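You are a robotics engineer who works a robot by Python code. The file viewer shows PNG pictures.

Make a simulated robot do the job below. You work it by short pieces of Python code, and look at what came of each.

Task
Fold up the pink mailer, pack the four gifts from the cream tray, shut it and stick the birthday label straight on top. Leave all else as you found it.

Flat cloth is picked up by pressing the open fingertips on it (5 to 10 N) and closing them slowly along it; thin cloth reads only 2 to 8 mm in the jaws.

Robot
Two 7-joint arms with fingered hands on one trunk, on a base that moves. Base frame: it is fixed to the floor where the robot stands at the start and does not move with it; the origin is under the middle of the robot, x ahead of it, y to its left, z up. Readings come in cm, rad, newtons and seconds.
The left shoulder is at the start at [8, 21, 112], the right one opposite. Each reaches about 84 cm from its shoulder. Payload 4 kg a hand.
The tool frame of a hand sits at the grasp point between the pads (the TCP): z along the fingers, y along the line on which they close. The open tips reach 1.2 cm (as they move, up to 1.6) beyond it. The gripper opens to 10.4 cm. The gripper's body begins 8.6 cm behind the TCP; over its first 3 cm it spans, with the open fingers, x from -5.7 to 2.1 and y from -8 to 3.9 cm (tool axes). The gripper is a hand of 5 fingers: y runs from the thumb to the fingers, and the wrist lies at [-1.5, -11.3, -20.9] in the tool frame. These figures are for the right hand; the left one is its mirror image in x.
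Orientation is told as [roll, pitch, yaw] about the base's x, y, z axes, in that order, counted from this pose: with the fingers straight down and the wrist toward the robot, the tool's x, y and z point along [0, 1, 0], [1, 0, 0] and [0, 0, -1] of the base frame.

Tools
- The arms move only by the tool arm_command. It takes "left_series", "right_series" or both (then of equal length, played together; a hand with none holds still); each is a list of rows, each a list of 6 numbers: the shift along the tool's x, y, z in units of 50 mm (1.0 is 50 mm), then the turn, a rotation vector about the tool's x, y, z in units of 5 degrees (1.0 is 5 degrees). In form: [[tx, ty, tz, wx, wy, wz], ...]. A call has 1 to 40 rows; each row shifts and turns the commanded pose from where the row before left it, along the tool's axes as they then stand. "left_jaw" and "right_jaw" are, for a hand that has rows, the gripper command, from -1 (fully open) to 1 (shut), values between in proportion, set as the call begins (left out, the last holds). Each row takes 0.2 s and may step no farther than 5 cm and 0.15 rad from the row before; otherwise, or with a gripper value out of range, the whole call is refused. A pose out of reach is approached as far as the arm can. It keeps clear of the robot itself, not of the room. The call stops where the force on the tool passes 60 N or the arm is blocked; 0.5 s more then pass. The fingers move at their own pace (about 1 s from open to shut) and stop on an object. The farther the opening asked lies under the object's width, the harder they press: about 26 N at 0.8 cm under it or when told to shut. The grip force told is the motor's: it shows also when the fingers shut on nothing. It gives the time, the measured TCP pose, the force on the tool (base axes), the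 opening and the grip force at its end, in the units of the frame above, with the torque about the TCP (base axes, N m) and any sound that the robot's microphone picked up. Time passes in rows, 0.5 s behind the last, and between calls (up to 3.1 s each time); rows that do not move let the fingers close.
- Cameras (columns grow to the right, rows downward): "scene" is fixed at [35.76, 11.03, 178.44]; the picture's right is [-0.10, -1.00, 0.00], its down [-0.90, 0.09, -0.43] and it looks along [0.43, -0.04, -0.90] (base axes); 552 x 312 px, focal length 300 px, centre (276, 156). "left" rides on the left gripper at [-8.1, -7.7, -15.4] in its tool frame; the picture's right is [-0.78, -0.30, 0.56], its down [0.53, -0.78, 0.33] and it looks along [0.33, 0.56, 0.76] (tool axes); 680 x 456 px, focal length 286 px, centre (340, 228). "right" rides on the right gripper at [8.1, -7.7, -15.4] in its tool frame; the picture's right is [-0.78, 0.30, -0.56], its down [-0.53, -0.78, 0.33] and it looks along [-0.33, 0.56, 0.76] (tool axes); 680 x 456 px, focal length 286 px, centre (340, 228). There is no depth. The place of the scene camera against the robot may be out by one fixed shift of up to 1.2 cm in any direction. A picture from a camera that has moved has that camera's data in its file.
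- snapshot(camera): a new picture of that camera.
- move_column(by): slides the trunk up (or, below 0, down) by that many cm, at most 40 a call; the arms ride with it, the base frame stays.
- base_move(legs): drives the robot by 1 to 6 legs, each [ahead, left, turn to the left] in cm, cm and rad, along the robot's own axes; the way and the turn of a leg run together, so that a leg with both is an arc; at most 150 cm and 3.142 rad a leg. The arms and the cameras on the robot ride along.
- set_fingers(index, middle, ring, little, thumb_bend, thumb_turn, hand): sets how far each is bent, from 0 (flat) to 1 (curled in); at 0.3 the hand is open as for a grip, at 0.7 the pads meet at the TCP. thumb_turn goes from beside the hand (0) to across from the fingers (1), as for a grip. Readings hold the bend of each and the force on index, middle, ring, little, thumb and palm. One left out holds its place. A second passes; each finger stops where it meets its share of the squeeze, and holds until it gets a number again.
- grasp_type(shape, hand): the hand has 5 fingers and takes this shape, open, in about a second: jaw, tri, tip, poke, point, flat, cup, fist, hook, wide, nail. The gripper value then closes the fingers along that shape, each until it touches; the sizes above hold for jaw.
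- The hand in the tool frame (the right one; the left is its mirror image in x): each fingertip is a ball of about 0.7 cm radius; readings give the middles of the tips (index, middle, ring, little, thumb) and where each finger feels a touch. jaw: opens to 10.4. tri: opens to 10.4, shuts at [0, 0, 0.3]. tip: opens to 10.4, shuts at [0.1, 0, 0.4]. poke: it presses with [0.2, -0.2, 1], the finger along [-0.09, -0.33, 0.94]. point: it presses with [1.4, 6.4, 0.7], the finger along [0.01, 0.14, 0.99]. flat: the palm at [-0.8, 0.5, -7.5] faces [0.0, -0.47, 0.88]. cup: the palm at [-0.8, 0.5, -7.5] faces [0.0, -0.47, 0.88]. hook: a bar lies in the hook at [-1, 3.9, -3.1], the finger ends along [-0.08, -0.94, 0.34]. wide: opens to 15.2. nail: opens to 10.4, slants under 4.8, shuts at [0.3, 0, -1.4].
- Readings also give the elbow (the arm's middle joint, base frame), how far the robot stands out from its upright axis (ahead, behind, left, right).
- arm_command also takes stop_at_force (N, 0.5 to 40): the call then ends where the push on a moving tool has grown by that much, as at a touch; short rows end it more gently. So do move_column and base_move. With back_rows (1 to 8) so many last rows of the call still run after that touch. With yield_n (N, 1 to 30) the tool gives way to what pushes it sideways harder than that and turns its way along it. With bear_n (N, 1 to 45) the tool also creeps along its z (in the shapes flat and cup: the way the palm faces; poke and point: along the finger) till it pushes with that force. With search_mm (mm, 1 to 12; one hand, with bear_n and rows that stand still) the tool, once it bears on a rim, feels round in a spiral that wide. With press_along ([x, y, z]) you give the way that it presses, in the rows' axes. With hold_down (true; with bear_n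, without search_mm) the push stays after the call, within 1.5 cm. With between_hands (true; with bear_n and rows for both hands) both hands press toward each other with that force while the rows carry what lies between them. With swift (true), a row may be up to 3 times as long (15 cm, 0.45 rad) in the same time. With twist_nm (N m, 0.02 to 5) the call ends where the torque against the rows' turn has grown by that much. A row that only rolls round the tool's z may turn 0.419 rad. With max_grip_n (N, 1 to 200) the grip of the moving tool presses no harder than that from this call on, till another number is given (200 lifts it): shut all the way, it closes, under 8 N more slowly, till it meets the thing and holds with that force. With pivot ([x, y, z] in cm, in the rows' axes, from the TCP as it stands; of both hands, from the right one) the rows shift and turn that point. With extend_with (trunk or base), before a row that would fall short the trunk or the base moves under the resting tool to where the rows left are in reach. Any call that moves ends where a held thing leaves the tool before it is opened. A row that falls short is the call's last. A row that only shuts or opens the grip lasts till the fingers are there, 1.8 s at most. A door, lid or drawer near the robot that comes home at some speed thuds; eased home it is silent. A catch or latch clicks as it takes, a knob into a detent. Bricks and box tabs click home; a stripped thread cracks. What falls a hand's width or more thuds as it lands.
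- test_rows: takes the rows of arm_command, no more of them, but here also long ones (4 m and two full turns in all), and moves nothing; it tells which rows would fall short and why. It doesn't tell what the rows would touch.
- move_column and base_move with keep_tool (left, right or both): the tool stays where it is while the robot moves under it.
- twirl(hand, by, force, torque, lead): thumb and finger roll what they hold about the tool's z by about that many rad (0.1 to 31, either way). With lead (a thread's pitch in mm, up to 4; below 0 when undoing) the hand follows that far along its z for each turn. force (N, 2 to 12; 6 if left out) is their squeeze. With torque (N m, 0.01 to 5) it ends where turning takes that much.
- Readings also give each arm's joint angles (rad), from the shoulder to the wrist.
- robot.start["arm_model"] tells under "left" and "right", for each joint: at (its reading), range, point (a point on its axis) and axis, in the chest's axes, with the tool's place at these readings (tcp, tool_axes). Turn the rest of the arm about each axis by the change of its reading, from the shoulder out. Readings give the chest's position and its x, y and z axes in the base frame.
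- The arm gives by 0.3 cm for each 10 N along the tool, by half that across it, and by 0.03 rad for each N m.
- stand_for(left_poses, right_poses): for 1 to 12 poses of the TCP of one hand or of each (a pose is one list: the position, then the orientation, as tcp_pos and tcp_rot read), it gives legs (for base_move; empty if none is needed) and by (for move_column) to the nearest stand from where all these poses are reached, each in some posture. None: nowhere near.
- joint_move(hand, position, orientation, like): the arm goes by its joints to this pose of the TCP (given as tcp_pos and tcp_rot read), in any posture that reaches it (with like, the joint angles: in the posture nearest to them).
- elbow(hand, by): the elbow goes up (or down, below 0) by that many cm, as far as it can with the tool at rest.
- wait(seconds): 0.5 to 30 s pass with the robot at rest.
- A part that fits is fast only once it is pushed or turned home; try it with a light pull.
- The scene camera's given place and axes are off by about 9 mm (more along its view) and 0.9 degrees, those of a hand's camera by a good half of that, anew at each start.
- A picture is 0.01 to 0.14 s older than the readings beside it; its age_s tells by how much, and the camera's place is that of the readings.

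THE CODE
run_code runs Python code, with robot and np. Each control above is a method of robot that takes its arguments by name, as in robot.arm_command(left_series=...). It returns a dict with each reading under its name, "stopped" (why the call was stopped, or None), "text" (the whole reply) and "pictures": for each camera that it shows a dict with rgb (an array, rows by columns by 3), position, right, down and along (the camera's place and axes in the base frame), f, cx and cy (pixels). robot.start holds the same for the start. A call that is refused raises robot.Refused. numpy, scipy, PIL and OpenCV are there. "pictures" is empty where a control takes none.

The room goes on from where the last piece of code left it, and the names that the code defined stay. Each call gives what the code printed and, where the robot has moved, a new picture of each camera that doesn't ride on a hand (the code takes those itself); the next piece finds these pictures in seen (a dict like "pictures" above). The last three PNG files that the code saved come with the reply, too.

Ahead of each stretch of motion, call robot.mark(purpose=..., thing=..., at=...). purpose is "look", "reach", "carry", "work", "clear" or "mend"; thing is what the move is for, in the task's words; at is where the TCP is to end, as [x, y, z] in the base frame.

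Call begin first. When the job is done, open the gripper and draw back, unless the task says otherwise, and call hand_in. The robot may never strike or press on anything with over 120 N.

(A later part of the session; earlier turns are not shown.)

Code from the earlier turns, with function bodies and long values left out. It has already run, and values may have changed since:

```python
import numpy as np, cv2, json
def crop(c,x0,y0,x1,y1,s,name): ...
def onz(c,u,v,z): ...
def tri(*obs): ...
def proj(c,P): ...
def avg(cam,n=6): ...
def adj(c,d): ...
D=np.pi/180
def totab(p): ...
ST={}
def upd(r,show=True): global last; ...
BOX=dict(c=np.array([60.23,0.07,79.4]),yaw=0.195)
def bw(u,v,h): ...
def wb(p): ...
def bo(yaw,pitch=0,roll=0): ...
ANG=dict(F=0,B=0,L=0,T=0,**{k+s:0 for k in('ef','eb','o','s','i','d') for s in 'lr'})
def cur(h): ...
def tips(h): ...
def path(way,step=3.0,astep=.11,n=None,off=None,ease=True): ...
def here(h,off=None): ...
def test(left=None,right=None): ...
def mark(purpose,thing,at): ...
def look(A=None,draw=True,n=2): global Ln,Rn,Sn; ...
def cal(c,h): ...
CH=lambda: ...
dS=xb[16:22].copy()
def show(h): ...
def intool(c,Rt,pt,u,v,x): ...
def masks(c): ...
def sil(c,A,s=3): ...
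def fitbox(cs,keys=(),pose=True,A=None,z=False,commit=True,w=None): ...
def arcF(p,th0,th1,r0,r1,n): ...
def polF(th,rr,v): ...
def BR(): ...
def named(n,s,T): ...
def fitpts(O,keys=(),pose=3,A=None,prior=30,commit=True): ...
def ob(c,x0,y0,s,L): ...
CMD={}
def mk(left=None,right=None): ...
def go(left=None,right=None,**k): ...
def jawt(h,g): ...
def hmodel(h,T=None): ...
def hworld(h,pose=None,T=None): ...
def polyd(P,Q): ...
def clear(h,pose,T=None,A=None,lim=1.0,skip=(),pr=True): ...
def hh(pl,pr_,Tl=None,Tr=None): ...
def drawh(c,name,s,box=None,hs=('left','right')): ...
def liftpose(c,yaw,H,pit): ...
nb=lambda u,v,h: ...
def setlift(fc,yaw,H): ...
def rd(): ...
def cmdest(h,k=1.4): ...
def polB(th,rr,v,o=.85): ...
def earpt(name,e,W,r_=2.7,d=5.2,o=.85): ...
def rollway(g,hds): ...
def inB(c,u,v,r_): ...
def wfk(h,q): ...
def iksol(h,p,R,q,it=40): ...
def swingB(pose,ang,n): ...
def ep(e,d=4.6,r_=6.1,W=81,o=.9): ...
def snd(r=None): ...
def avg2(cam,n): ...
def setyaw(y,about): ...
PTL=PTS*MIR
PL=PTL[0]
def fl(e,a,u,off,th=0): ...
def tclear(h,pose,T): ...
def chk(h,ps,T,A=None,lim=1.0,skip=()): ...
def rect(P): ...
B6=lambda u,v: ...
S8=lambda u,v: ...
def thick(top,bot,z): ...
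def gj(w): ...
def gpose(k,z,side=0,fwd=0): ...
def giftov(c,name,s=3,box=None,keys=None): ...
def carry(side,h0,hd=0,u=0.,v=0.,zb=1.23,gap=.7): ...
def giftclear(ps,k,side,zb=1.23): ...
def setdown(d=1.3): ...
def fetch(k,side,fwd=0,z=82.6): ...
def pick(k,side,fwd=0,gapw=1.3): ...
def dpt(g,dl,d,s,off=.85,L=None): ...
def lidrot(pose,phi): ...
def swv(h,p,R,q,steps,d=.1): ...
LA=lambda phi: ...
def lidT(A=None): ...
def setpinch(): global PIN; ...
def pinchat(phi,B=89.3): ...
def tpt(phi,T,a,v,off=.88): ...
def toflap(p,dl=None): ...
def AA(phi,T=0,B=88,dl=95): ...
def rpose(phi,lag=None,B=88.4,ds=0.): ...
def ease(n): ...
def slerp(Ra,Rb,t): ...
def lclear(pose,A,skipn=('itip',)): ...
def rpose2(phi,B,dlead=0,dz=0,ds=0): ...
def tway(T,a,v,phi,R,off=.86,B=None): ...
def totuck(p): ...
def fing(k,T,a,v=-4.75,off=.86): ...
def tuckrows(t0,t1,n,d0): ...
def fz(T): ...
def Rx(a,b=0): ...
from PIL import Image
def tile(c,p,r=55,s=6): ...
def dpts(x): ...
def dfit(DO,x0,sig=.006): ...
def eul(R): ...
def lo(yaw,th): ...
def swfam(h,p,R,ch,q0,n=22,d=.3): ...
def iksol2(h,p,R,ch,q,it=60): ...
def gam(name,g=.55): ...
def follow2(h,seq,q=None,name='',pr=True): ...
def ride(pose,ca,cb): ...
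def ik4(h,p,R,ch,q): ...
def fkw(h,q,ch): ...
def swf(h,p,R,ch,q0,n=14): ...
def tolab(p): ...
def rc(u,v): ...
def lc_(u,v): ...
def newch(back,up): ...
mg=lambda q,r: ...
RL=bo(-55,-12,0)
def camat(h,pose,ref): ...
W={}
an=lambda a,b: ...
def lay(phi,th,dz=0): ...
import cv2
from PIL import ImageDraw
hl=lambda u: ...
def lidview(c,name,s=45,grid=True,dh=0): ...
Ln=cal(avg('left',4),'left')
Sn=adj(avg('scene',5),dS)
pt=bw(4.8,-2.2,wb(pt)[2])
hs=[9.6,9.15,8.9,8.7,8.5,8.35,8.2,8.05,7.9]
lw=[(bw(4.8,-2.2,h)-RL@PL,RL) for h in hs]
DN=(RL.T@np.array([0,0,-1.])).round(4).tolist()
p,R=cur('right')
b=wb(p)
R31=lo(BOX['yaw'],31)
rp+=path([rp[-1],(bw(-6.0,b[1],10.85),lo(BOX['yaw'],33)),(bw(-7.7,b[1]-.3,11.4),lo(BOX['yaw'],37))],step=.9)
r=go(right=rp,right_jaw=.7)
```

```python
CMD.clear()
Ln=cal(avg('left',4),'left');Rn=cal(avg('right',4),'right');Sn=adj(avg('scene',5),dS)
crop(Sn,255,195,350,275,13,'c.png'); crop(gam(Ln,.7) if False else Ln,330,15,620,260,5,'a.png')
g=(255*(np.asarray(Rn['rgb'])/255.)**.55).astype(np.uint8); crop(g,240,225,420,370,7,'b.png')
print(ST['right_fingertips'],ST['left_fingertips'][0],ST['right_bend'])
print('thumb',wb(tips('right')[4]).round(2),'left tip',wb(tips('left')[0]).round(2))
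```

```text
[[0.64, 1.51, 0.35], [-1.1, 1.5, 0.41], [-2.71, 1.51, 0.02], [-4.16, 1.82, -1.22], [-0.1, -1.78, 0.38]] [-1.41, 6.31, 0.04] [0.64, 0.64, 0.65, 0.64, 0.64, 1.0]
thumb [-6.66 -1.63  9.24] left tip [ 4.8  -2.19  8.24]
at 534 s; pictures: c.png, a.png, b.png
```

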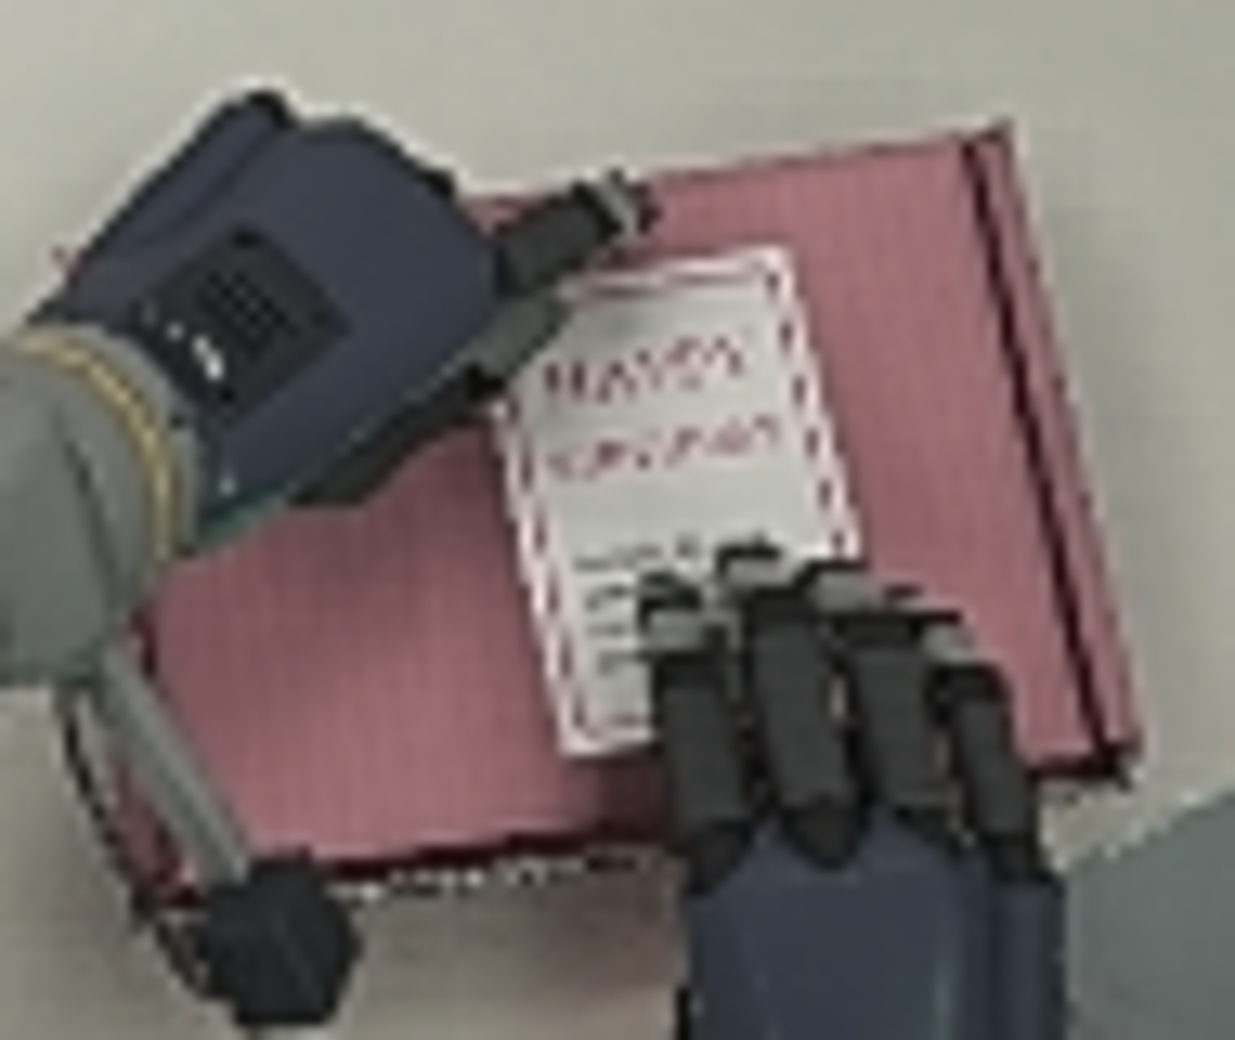

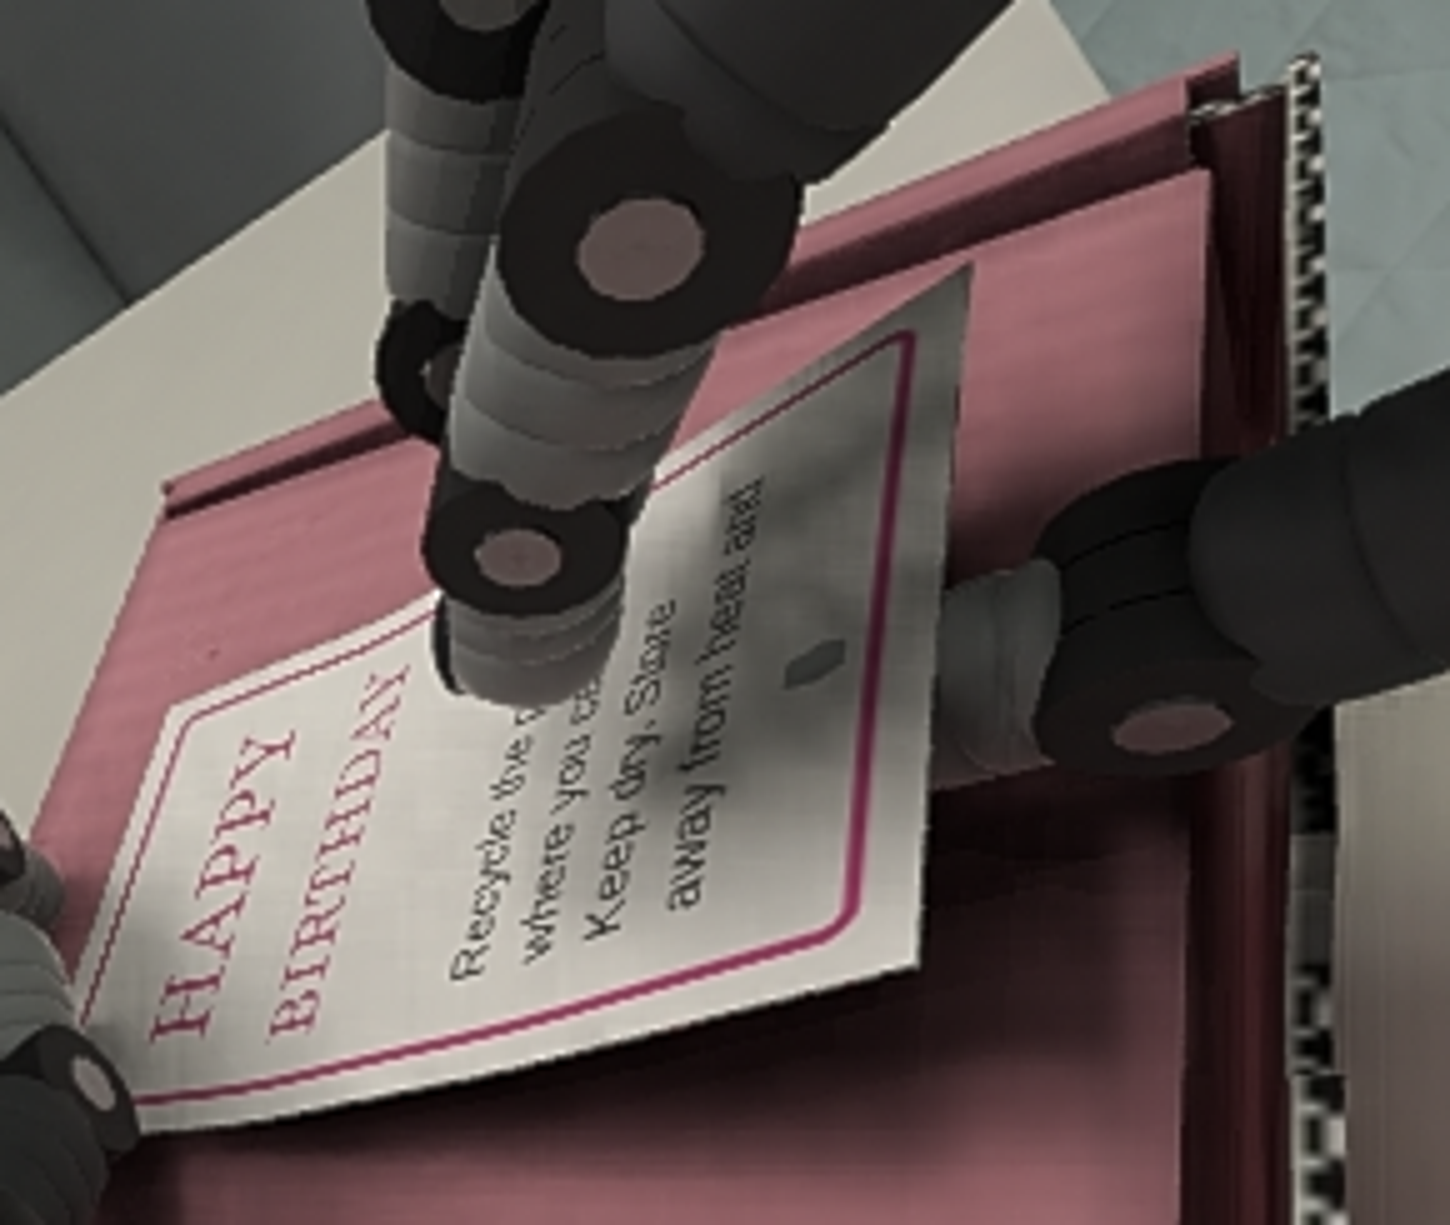

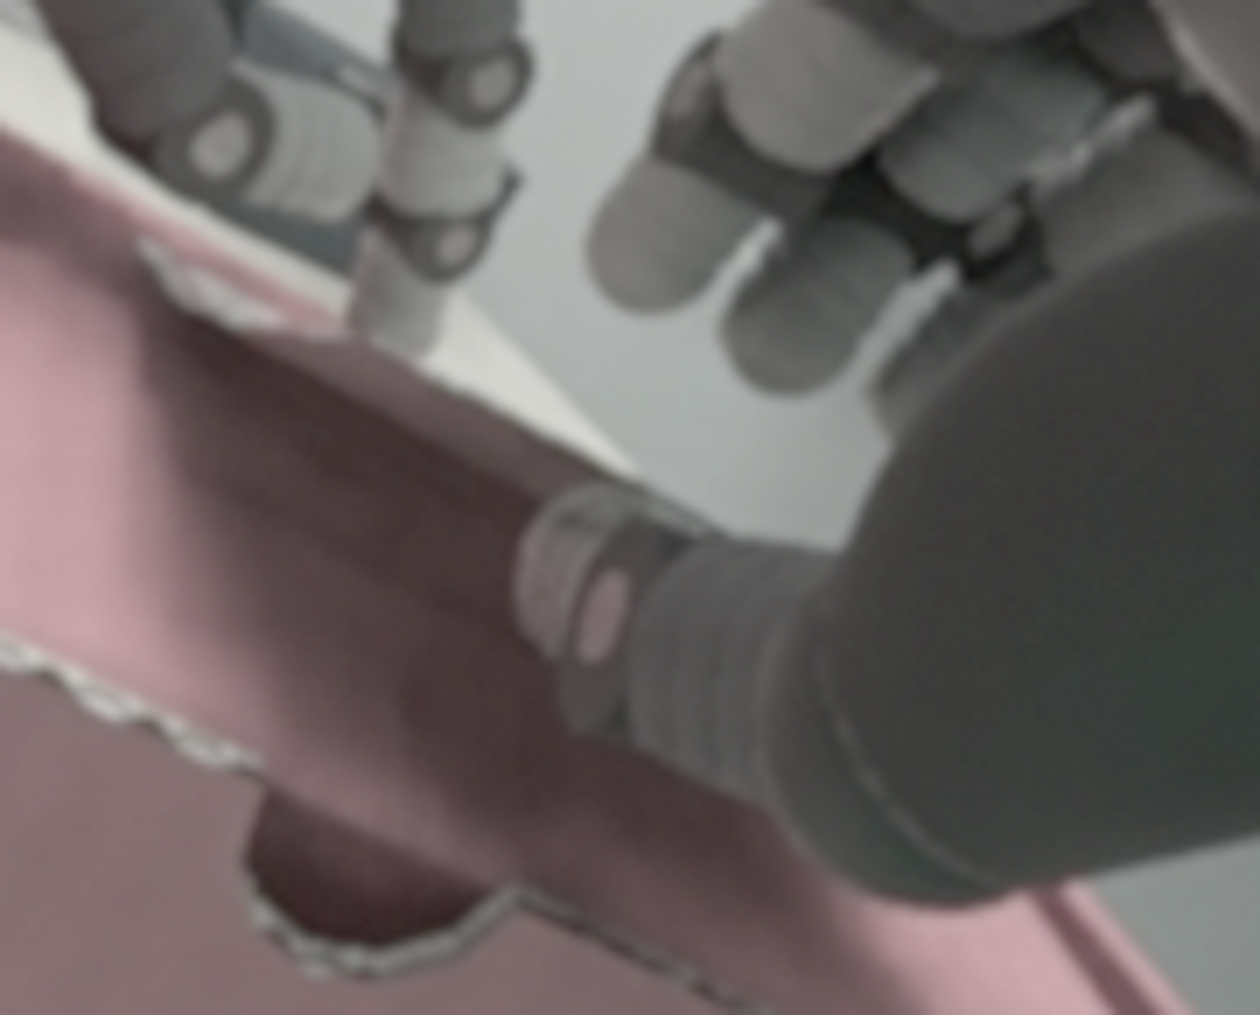

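```python
Pts={'FR':[(Ln,364.4,156),(Sn,315.5,213.7)],'NL':[(Ln,513.6,208.6),(Sn,298.2,253.2)],
'lidBR':[(Ln,363.6,119),(Sn,329.1,205.6)],'lidFR':[(Ln,571.6,49),(Sn,338.5,253.2)],'lidBL':[(Ln,260,374),(Rn,170,202.5)]}
W2={}
for k,o in Pts.items():
    p,e=tri(*o); W2[k]=wb(p); print(k,wb(p).round(2),e,'was',W.get(k,np.zeros(3)).round(2))
print('NR',wb(onz(Ln,524.6,67.4,78.23+W2['NL'][2])).round(2),'FL',wb(onz(Rn,259.3,259,78.23+7.9)).round(2))
BOX0=dict(c=BOX['c'].copy(),yaw=BOX['yaw'],tilt=BOX['tilt'].copy())
ks=['lidBR','lidFR','lidBL']; A_=np.array([W[k][:2] for k in ks]); B_=np.array([W2[k][:2] for k in ks])
a=A_-A_.mean(0); b=B_-B_.mean(0); th=np.arctan2((a[:,0]*b[:,1]-a[:,1]*b[:,0]).sum(),(a*b).sum()); Q=np.array([[np.cos(th),-np.sin(th)],[np.sin(th),np.cos(th)]]); t=B_.mean(0)-Q@A_.mean(0)
print('box moved',t.round(2),round(th/D,1))
BOX['c']=bw(t[0],t[1],0); BOX['yaw']=BOX['yaw']+th
_=lidview(Ln,'a.png');_=lidview(Sn,'c.png')
print('TCP',wb(cur('right')[0]).round(2),'thumb',wb(tips('right')[4]).round(2),'left tip',wb(tips('left')[0]).round(2),'corner a',totab(bw(-7.5,-11.8,0))[0],totab(bw(0,0,0))[0])
```

```text
FR [ 3.72 -5.97  7.87] [0.02 0.02] was [ 5.63 -5.79 11.28]
NL [-7.54  1.67 10.26] [0.01 0.01] was [-2.42  1.69 19.18]
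lidBR [  5.63 -10.82   7.83] [0.03 0.03] was [  7.24 -10.86   7.79]
lidFR [ -8.95 -10.45   7.45] [0. 0.] was [ -7.33 -10.75   7.4 ]
lidBL [ 6.29 10.97  7.6 ] [0.15 0.15] was [ 7.26 10.53  7.65]
NR [-7.46 -6.23 10.26] FL [2.82 2.2  7.9 ]
box moved [-1.32  0.31] -1.2
TCP [-4.62 -1.95 10.93] thumb [-5.29 -2.06  9.24] left tip [ 6.18 -2.37  8.24] corner a 1.330406546018285 11.740277401217243
at 534 s; pictures: a.png, c.png
```

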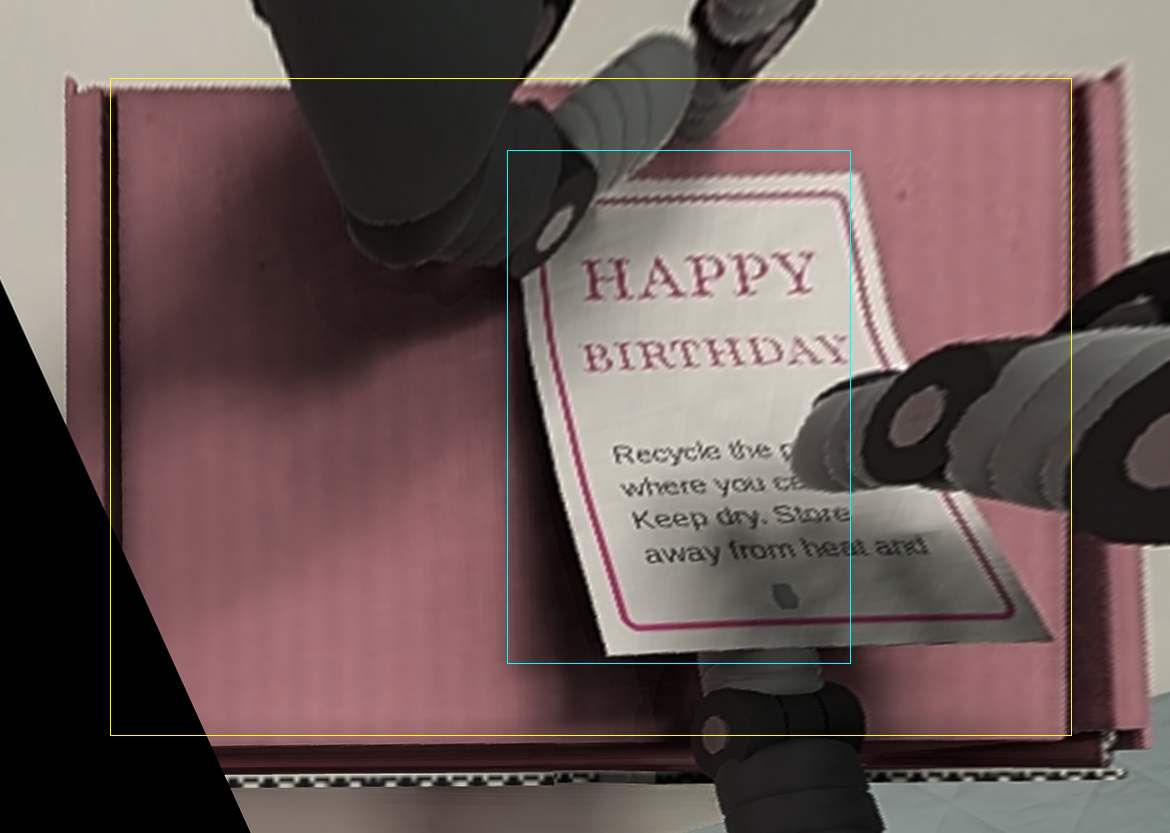

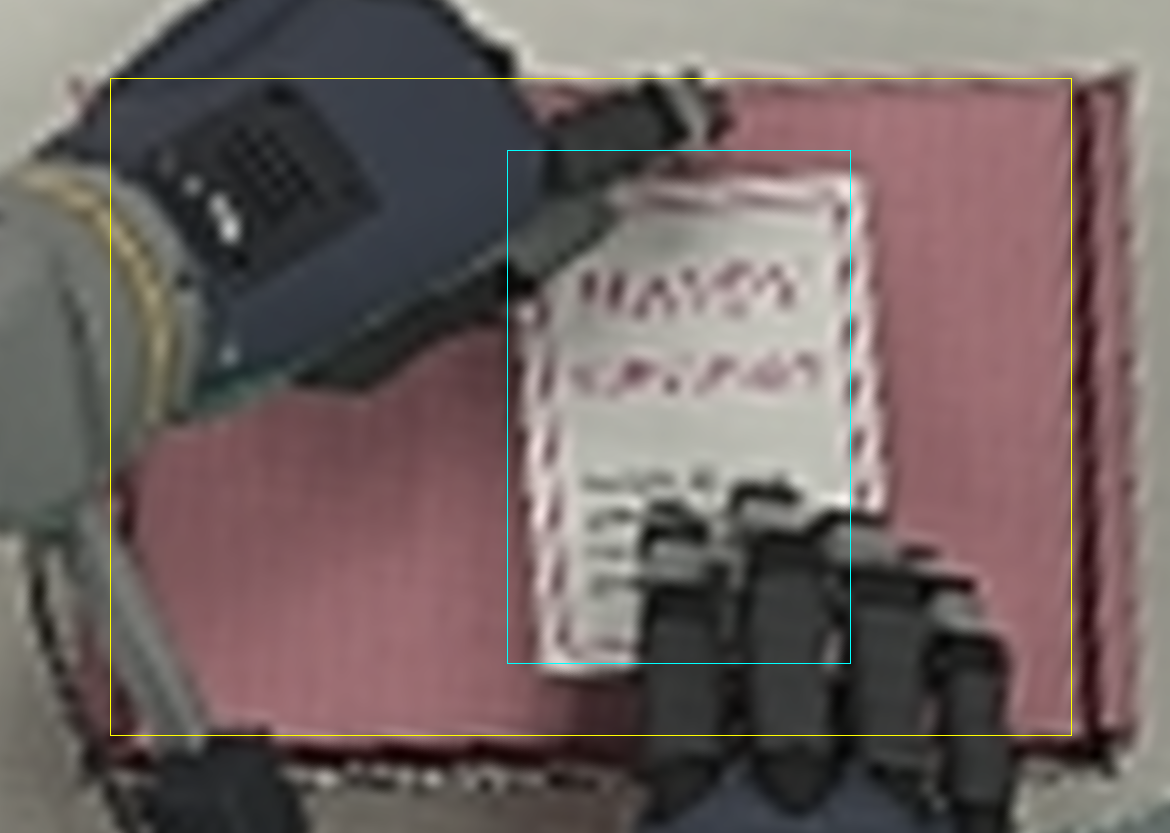

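```python
print(r['text'])
BOX['c']=BOX0['c'].copy(); BOX['yaw']=BOX0['yaw']; BOX['c']=bw(-1.5,.05,0); BOX['yaw']=BOX0['yaw']-.45*D
_=lidview(Ln,'a.png');_=lidview(Sn,'c.png')
print('knuckle',wb(tri((Ln,565,160),(Rn,326,311))[0]).round(2),tri((Ln,565,160),(Rn,326,311))[1])
print('wall top',wb(tri((Ln,330+1305/5,15+58/5),(Rn,886/2,828/2))[0]).round(2))
p,R=cur('right'); b=wb(p); TT=np.array(ST['right_fingertips'])[4]; print(b.round(2),wb(p+R@TT).round(2))
th0=wb(p+R@TT)
for yaw,th in[(0,34),(10,34),(20,34),(10,45),(20,45),(0,50),(30,40)]:
    R1=lo(BOX['yaw']+yaw*D,th)
    ps=path([here('right',TT),(bw(th0[0]+1,th0[1],th0[2]),slerp(R,R1,.5)),(bw(th0[0]-3,th0[1],th0[2]+.5),R1)],off=TT,step=.8,astep=.05)
    print(yaw,th,robot.test_rows(**mk(None,ps))['text'].split('\n')[0][:150])
```

```text
time_s: 534.1
left_tcp_pos: [57.23, 8.38, 85.11]
left_tcp_rot: [0.002, -0.224, -0.901]
left_ft_force: [-1.8, -1.5, 4.6]
left_still pressing with: 5
left_wrist_torque: [-0.25, -0.15, -0.14]
left_gripper_width: 0.0
left_finger_force: 0.0
left_shape: point
left_bend: [0.28, 1.0, 1.0, 1.0, 0.99, 0.87]
left_finger forces: [5.2, 0.0, 0.1, 0.0, 0.0, 0.0]
left_fingertips: [[-1.41, 6.31, 0.04], [1.05, -0.74, -5.69], [2.49, -0.94, -6.32], [3.69, -1.02, -6.75], [-1.79, 3.14, -2.74]]
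left_touch: [[-1.36, 6.18, 0.31], -, -, -, -]
left_joint angles: [-0.223, 0.602, -0.415, 1.028, 0.873, -0.96, -0.904]
left_elbow: [19.26, 28.11, 100.31]
right_tcp_pos: [49.14, 2.73, 89.16]
right_tcp_rot: [0.0, -0.983, 0.053]
right_ft_force: [0.1, -0.4, -0.3]
right_wrist_torque: [0.01, -0.02, 0.02]
right_gripper_width: 1.4
right_finger_force: 0.1
right_shape: jaw
right_bend: [0.64, 0.64, 0.65, 0.64, 0.64, 1.0]
right_finger forces: [0.0, 0.0, 0.1, 0.0, 0.5, 0.1]
right_fingertips: [[0.64, 1.51, 0.35], [-1.1, 1.5, 0.41], [-2.71, 1.51, 0.02], [-4.16, 1.82, -1.22], [-0.1, -1.78, 0.38]]
right_touch: [-, -, -, -, [-0.14, -0.95, 0.15]]
right_joint angles: [0.712, 0.75, -2.56, 1.632, 2.241, 2.009, -0.986]
right_elbow: [39.54, -22.31, 105.7]
right hand out of reach, approached as far as the arm can: row 8 (row 8: joint 3, 6 at its end (1 is at the shoulder); short by 0.7 cm and 0.017 rad)
right joints allow a turn about the tool's z of: [3.665, 0.0]
trunk travel left (down, up): [-63.8, 20.2]
robot x, y, heading: [4.6, 2.28, 0.373]
stands out: [57.5, 27.0, 28.6, 43.3]
chest position: [4.53, 2.52, 126.36]
chest axes: [[0.9306, 0.366, -0.0017], [-0.366, 0.9306, 0.0007], [0.0018, 0.0, 1.0]]
stops so far: 1, the hardest at 61 N
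knuckle [-7.43 -0.55  9.77] [0.15 0.15]
wall top [ -8.14 -10.96   7.89]
[-4.47 -1.62 10.93] [-5.14 -1.72  9.24]
0 34 right hand would fall short: row 8, 9 (row 8: joint 3, 6 at its end (1 is at the shoulder); short by 1.1 cm and 0.0 rad; another posture of the arm re
10 34 right hand would fall short: row 6, 7, 8, 9, 10 (row 6: joint 3 at its end (1 is at the shoulder); short by 0.4 cm and 0.017 rad; another posture of t
20 34 right hand would fall short: row 7, 8, 9, 10, 11, 12 (row 7: joint 3 at its end (1 is at the shoulder); short by 0.4 cm and 0.035 rad; another posture
10 45 right hand would fall short: row 7, 8, 9, 10, 11 (row 7: joint 3 at its end (1 is at the shoulder); short by 0.5 cm and 0.017 rad; another posture of 
20 45 right hand would fall short: row 2, 7, 8, 9, 10, 11, 12 (row 2: joint 3 at its end (1 is at the shoulder); short by 0.3 cm and 0.035 rad; another post
0 50 every row is in reach
30 40 right hand would fall short: row 9, 10, 11, 12, 13, 14 (row 9: joint 3 at its end (1 is at the shoulder); short by 0.5 cm and 0.035 rad; another postu
at 534 s; pictures: scene, a.png, c.png
```

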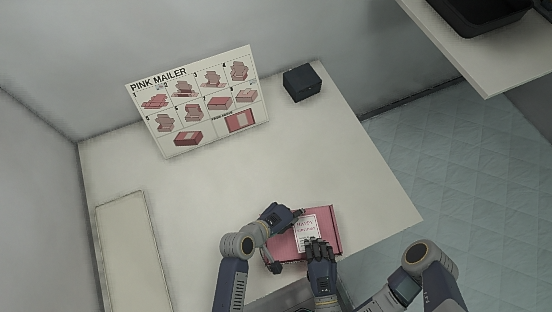

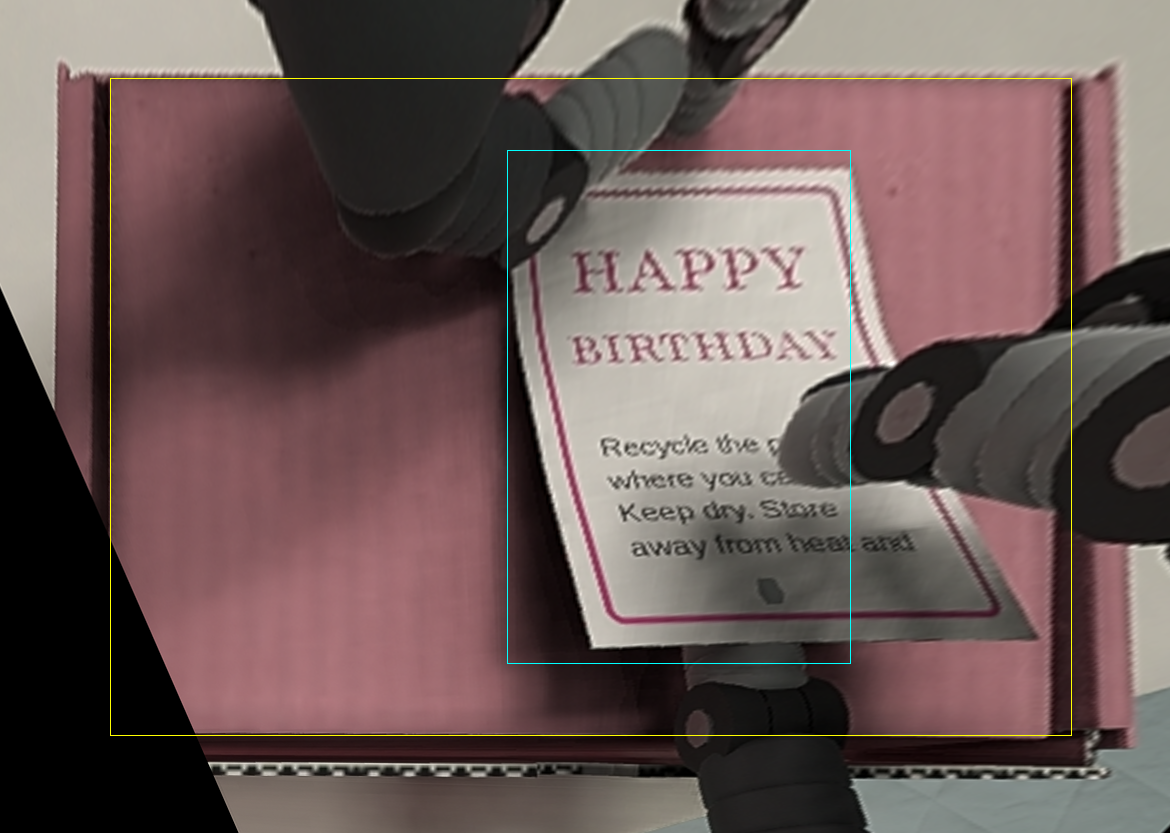

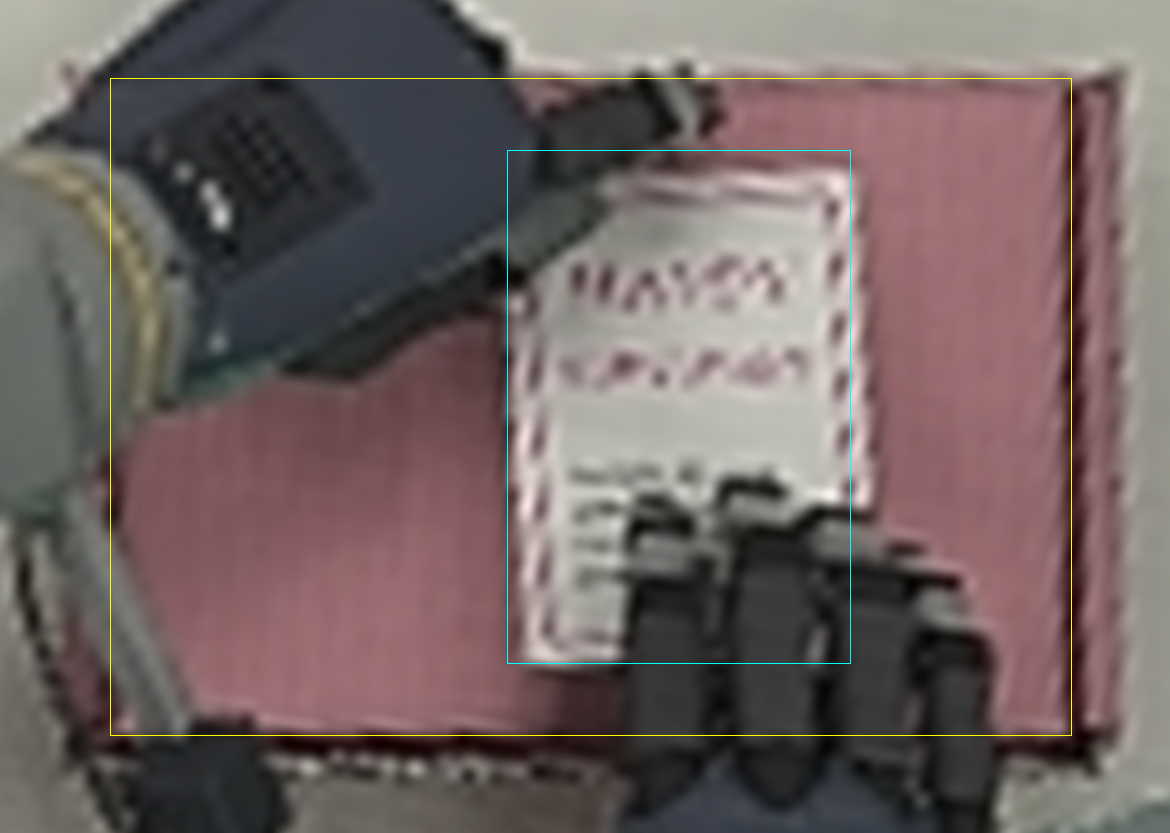

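```python
TR=np.array(ST['right_fingertips'])
t=robot.test_rows(right_series=[[0.]*6],left_series=[[0.]*6])['text']; print(t); print(tips('right').round(1).tolist()); print(tips('left').round(1).tolist())
R34=lo(BOX['yaw'],34)
pr=(bw(-4.55,-1.65,9.0)-R34@TT,R34); print(wb(pr[0]).round(2),clear('right',pr,TR,ANG,lim=1.5,pr=False))
for yaw in(-55,-65,-75):
    R1=bo(yaw,-12,0)
    for uu in(2.5,1.5,.5):
        pl=(bw(uu,-2.05,8.3)-R1@PL,R1); R50=lo(BOX['yaw'],45); pr2=(bw(-5,-1.65,9.0)-R50@TT,R50)
        print(yaw,uu,hh(pl,pr,PTL,TR),hh(pl,pr2,PTL,TR))
    follow2('left',[(p,R,CH()) for p,R in path([cur('left'),(bw(1.5,-2.05,8.3)-R1@PL,R1)])])
```

```text
every row is in reach
left fingertips at the last pose, as now bent (base frame): [[59.8, 2.9, 86.2], [56.8, 10.6, 90.2], [57.7, 11.9, 90.8], [58.6, 12.7, 91.2], [57.3, 5.5, 88.1]]
right fingertips at the last pose, as now bent (base frame): [[50.2, 3.4, 90.1], [50.3, 1.7, 90.1], [50.1, 0.1, 90.3], [49.3, -1.4, 91.2], [48.5, 2.7, 87.6]]
[[50.2, 3.4, 90.2], [50.4, 1.7, 90.2], [50.1, 0.1, 90.4], [49.4, -1.4, 91.4], [48.5, 2.6, 87.5]]
[[60.0, 2.7, 86.5], [56.8, 10.6, 90.5], [57.7, 11.7, 91.1], [58.6, 12.6, 91.5], [57.3, 5.3, 88.5]]
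[-3.87 -1.55 10.69] [('F', 'thumb', np.float64(0.9)), ('L', 'thumb', np.float64(0.7)), ('T', 'thumb', np.float64(0.7))]
-55 2.5 (np.float64(2.2), 'ttip', 'itip') (np.float64(2.0), 'ttip', 'itip')
-55 1.5 (np.float64(1.5), 'ttip', 'itip') (np.float64(1.3), 'ttip', 'itip')
-55 0.5 (np.float64(0.9), 'if', 'itip') (np.float64(0.7), 'if', 'if')
 left margin 0.98 j6 @2/3 err 0.0 box 12.6 table 18.4 q [-0.17  0.45 -0.44  1.25  0.79 -1.03 -0.85] el [15. 28. 99.] wrist rel [ 44.   3. -23.]
-65 2.5 (np.float64(2.8), 'ttip', 'itip') (np.float64(2.7), 'ttip', 'itip')
-65 1.5 (np.float64(2.1), 'ttip', 'itip') (np.float64(1.9), 'ttip', 'itip')
-65 0.5 (np.float64(1.2), 'if', 'itip') (np.float64(1.1), 'if', 'if')
 left margin 0.89 j6 @3/4 err 0.0 box 12.7 table 18.7 q [-0.16  0.57 -0.43  1.09  0.95 -1.12 -1.07] el [ 18.  29. 100.] wrist rel [ 48.   4. -23.]
-75 2.5 (np.float64(3.4), 'ttip', 'itip') (np.float64(3.3), 'ttip', 'itip')
-75 1.5 (np.float64(2.5), 'if', 'itip') (np.float64(2.5), 'if', 'if')
-75 0.5 (np.float64(1.5), 'if', 'itip') (np.float64(1.5), 'if', 'itip')
 left margin 0.80 j6 @4/5 err 0.0 box 12.7 table 18.8 q [-0.19  0.7  -0.43  0.88  1.08 -1.21 -1.29] el [ 22.  29. 102.] wrist rel [ 51.   3. -23.]
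at 534 s; pictures: scene
```

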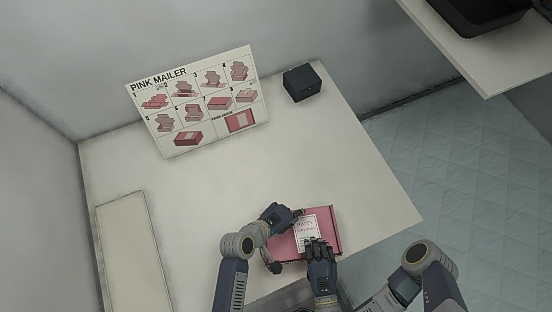

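```python
RL2=bo(-62,-12,0)
pl,Rl=cur('left'); CMD['left']=(pl+np.array([-.1,.15,-.3]),RL)
lw=path([(CMD['left'][0]+RL@PL,RL),(bw(6.0,-2.1,9.6),RL),(bw(4.2,-2.05,10.2),slerp(RL,RL2,.5)),(bw(2.3,-2.05,9.9),RL2)],off=PL,step=.9)
pr=(bw(-4.6,-1.58,9.0)-R34@TT,R34)
rp=[cur('right')]*2+path([cur('right'),pr],n=len(lw)-2)
print(len(lw),min(hh(a,b,PTL,TR)[0] for a,b in zip(lw,rp)))
tx=robot.test_rows(**mk(lw,rp))['text']; print(tx.split('\n')[0])
if tx.startswith('every'):
    mark('mend','birthday label',pr[0])
    r=go(left=lw,right=rp); CMD['left']=lw[-1]; CMD['right']=rp[-1]
    print('thumb',wb(tips('right')[4]).round(2),'left tip',wb(tips('left')[0]).round(2))
    look(draw=False,n=3); _=lidview(Ln,'b.png');_=lidview(Sn,'c.png')
```

```text
9 2.2
every row is in reach
t 536.5 stopped: None
left pos [53.86, 8.69, 86.65] rot [0.001, -0.207, -1.027] F [-0.1, -0.3, -0.3] T [-0.02, -0.02, -0.01] w 9.6 ff [0.0, 0.0, 0.1, 0.0, 0.1, 0.0]
   q [-0.168, 0.56, -0.433, 1.159, 0.897, -1.121, -0.965] elbow [18.23, 28.53, 99.79] chest [4.69, 2.44, 126.19]
   box [0.53 4.11 8.42] miss [-0.03 -0.02 -0.1 ] 0.008
right pos [49.57, 2.87, 88.76] rot [-0.005, -0.98, 0.051] F [0.2, 0.2, 0.3] T [0.0, -0.03, 0.02] w 1.54 ff [0.0, 0.0, 0.0, 0.0, 0.6, 0.0]
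   q [0.922, 0.661, -2.55, 1.618, 2.054, 1.854, -1.079] elbow [35.83, -25.33, 103.83] chest [4.69, 2.44, 126.19]
   touch [None, None, None, None, [0.03, -1.03, 0.08]]
   box [-4.04 -1.5  10.53] miss [-0.12 -0.03 -0.16] 0.004
thumb [-4.7  -1.5   8.99] left tip [ 2.16 -1.87  9.7 ]
at 536 s; pictures: scene, a.png, b.png, c.png
```

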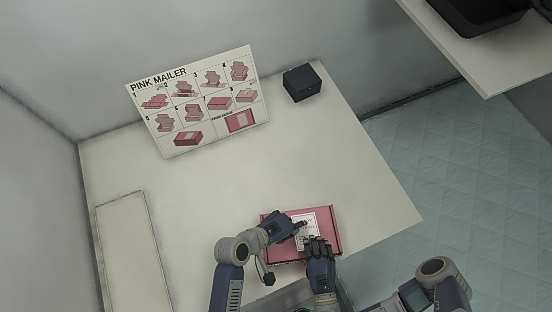

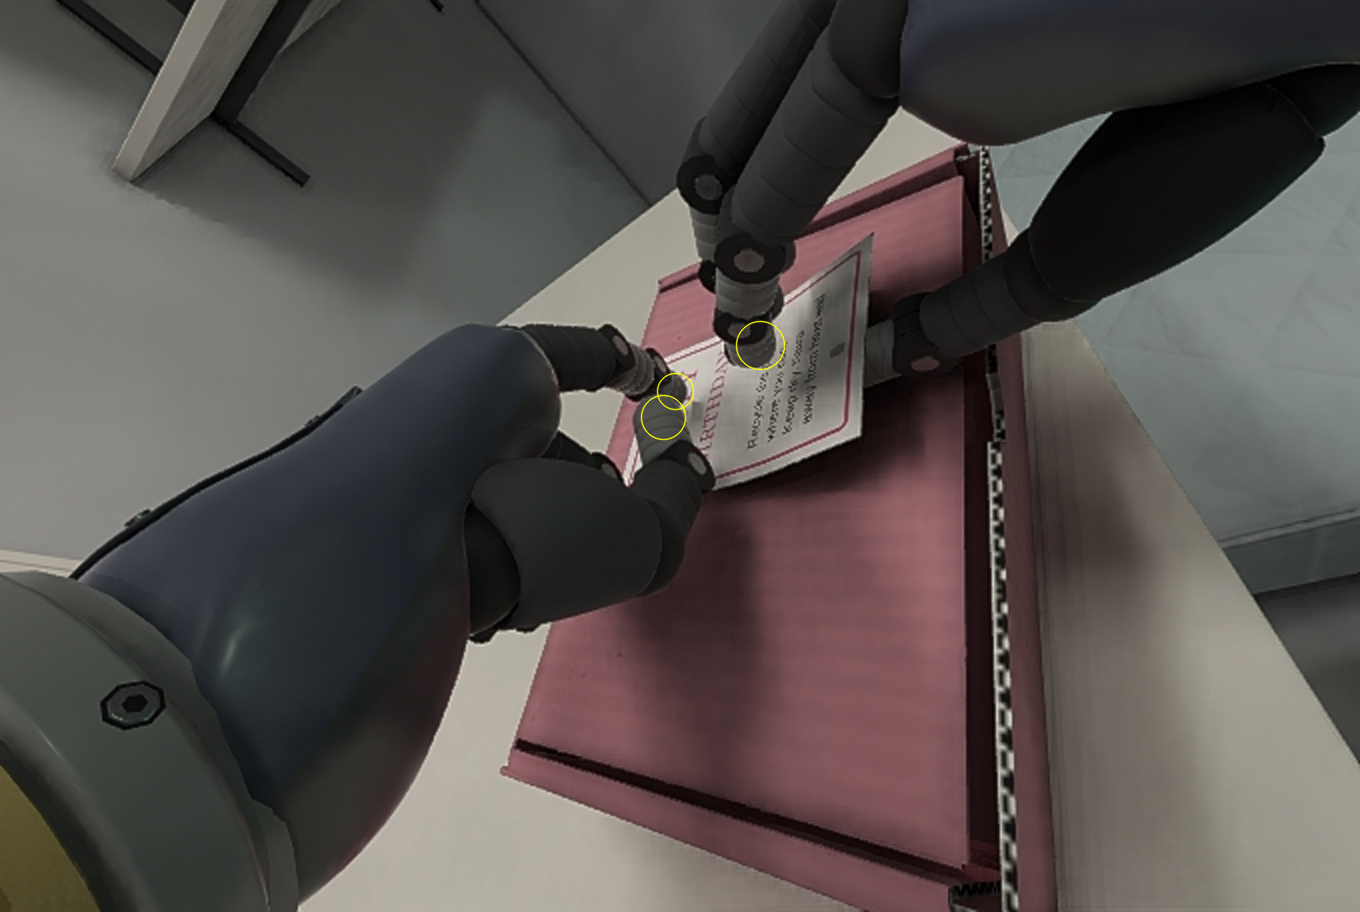

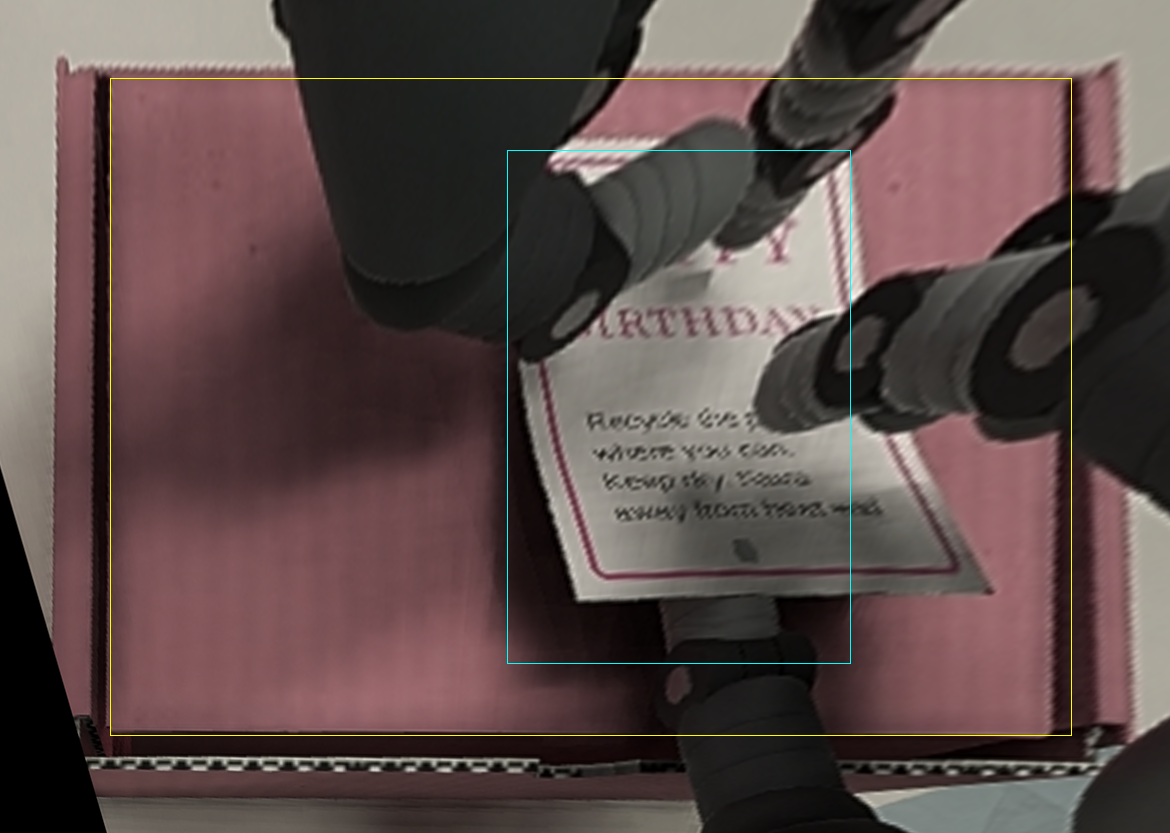

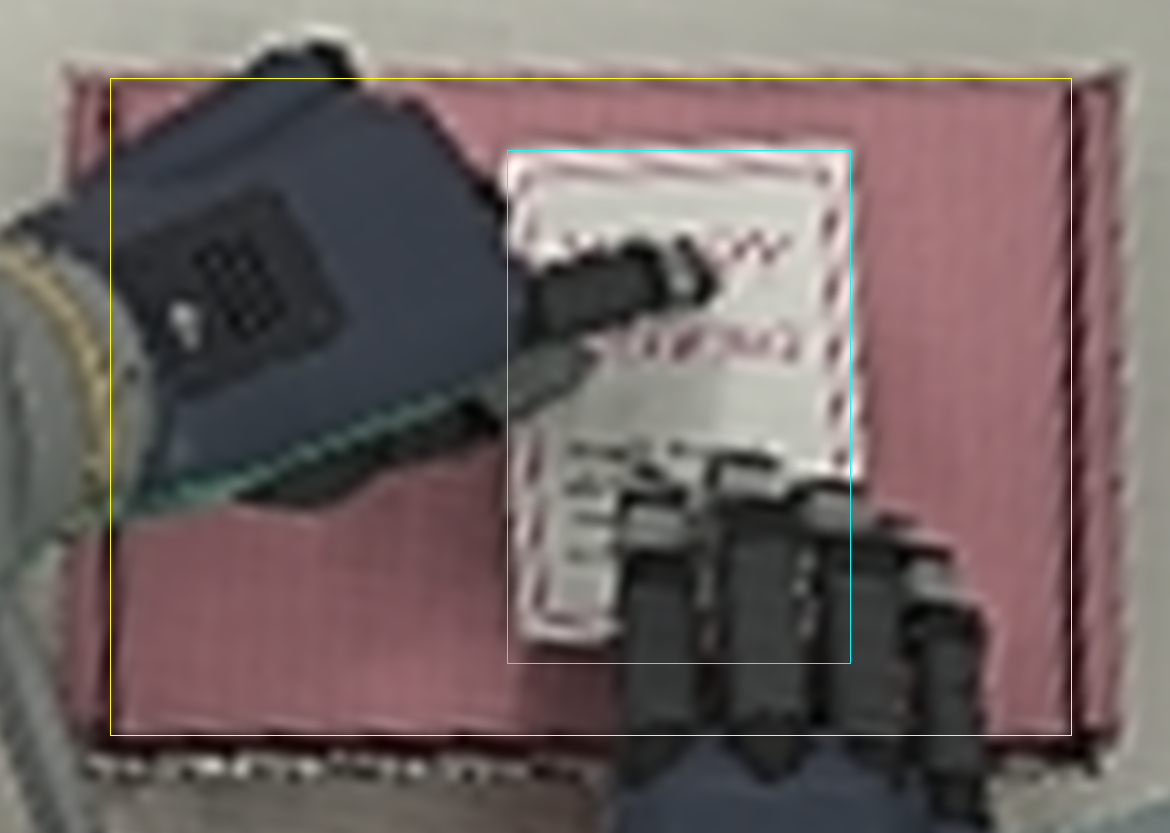

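```python
hs=[9.4,9.0,8.7,8.5,8.3,8.15,8.0,7.85,7.7]
lw=[(bw(2.3,-2.0,h)-RL2@PL,RL2) for h in hs]
mark('work','birthday label',lw[4][0])
CMD.pop('right',None)
r=go(left=lw,stop_at_force=2.5); print('tip',wb(here('left',PL)[0]).round(2),r.get('heard'))
DN=(RL2.T@np.array([0,0,-1.])).round(4).tolist()
r=upd(robot.arm_command(left_series=[[0.]*6]*6,bear_n=10,press_along=DN,hold_down=True)); show('left'); show('right'); print('tip',wb(tips('left')[0]).round(2),'thumb',wb(tips('right')[4]).round(2),r.get('heard'))
look(draw=False,n=3); _=lidview(Ln,'b.png');_=lidview(Sn,'c.png')
```

```text
t 538.5 stopped: stopped in row 8 (left hand): the force on the tool changed by as much as was asked; the commanded pose now lies on the row's line, as far along as the tool got
left pos [54.05, 8.72, 85.27] rot [0.0, -0.217, -1.028] F [0.2, -0.1, 2.8] T [-0.15, 0.0, -0.01] w 0.01 ff [2.0, 0.1, 0.0, 0.1, 0.0, 0.1]
   q [-0.173, 0.55, -0.428, 1.119, 0.916, -1.084, -1.011] elbow [17.68, 28.77, 99.72] chest [4.67, 2.45, 126.2]
   touch [[-1.36, 6.23, 0.51], None, None, None, None]
   box [0.72 4.13 7.04] miss [ 0.16 -0.04  0.72] 0.01
tip [ 2.49 -2.03  8.47] None
t 540.2 stopped: None
left pos [53.91, 8.74, 84.85] rot [0.0, -0.234, -1.028] F [-1.5, 1.2, 9.9] T [-0.56, -0.23, -0.06] w 0.01 ff [9.1, 0.0, 0.0, 0.1, 0.0, 0.0]
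   q [-0.173, 0.545, -0.421, 1.101, 0.942, -1.068, -1.042] elbow [17.97, 28.53, 99.53] chest [4.58, 2.49, 126.15]
   touch [[-1.38, 6.23, 0.26], None, None, None, None]
right pos [49.58, 2.72, 88.87] rot [-0.003, -0.982, 0.051] F [-0.4, 0.3, 0.1] T [0.0, 0.01, 0.04] w 1.49 ff [0.0, 0.1, 0.1, 0.1, 0.6, 0.0]
   q [0.922, 0.661, -2.548, 1.618, 2.056, 1.852, -1.077] elbow [35.83, -25.33, 103.83] chest [4.58, 2.49, 126.15]
   touch [None, None, None, None, [-0.04, -1.01, 0.37]]
tip [ 2.28 -1.96  8.19] thumb [-4.69 -1.65  9.1 ] None
at 540 s; pictures: scene, a.png, b.png, c.png
```

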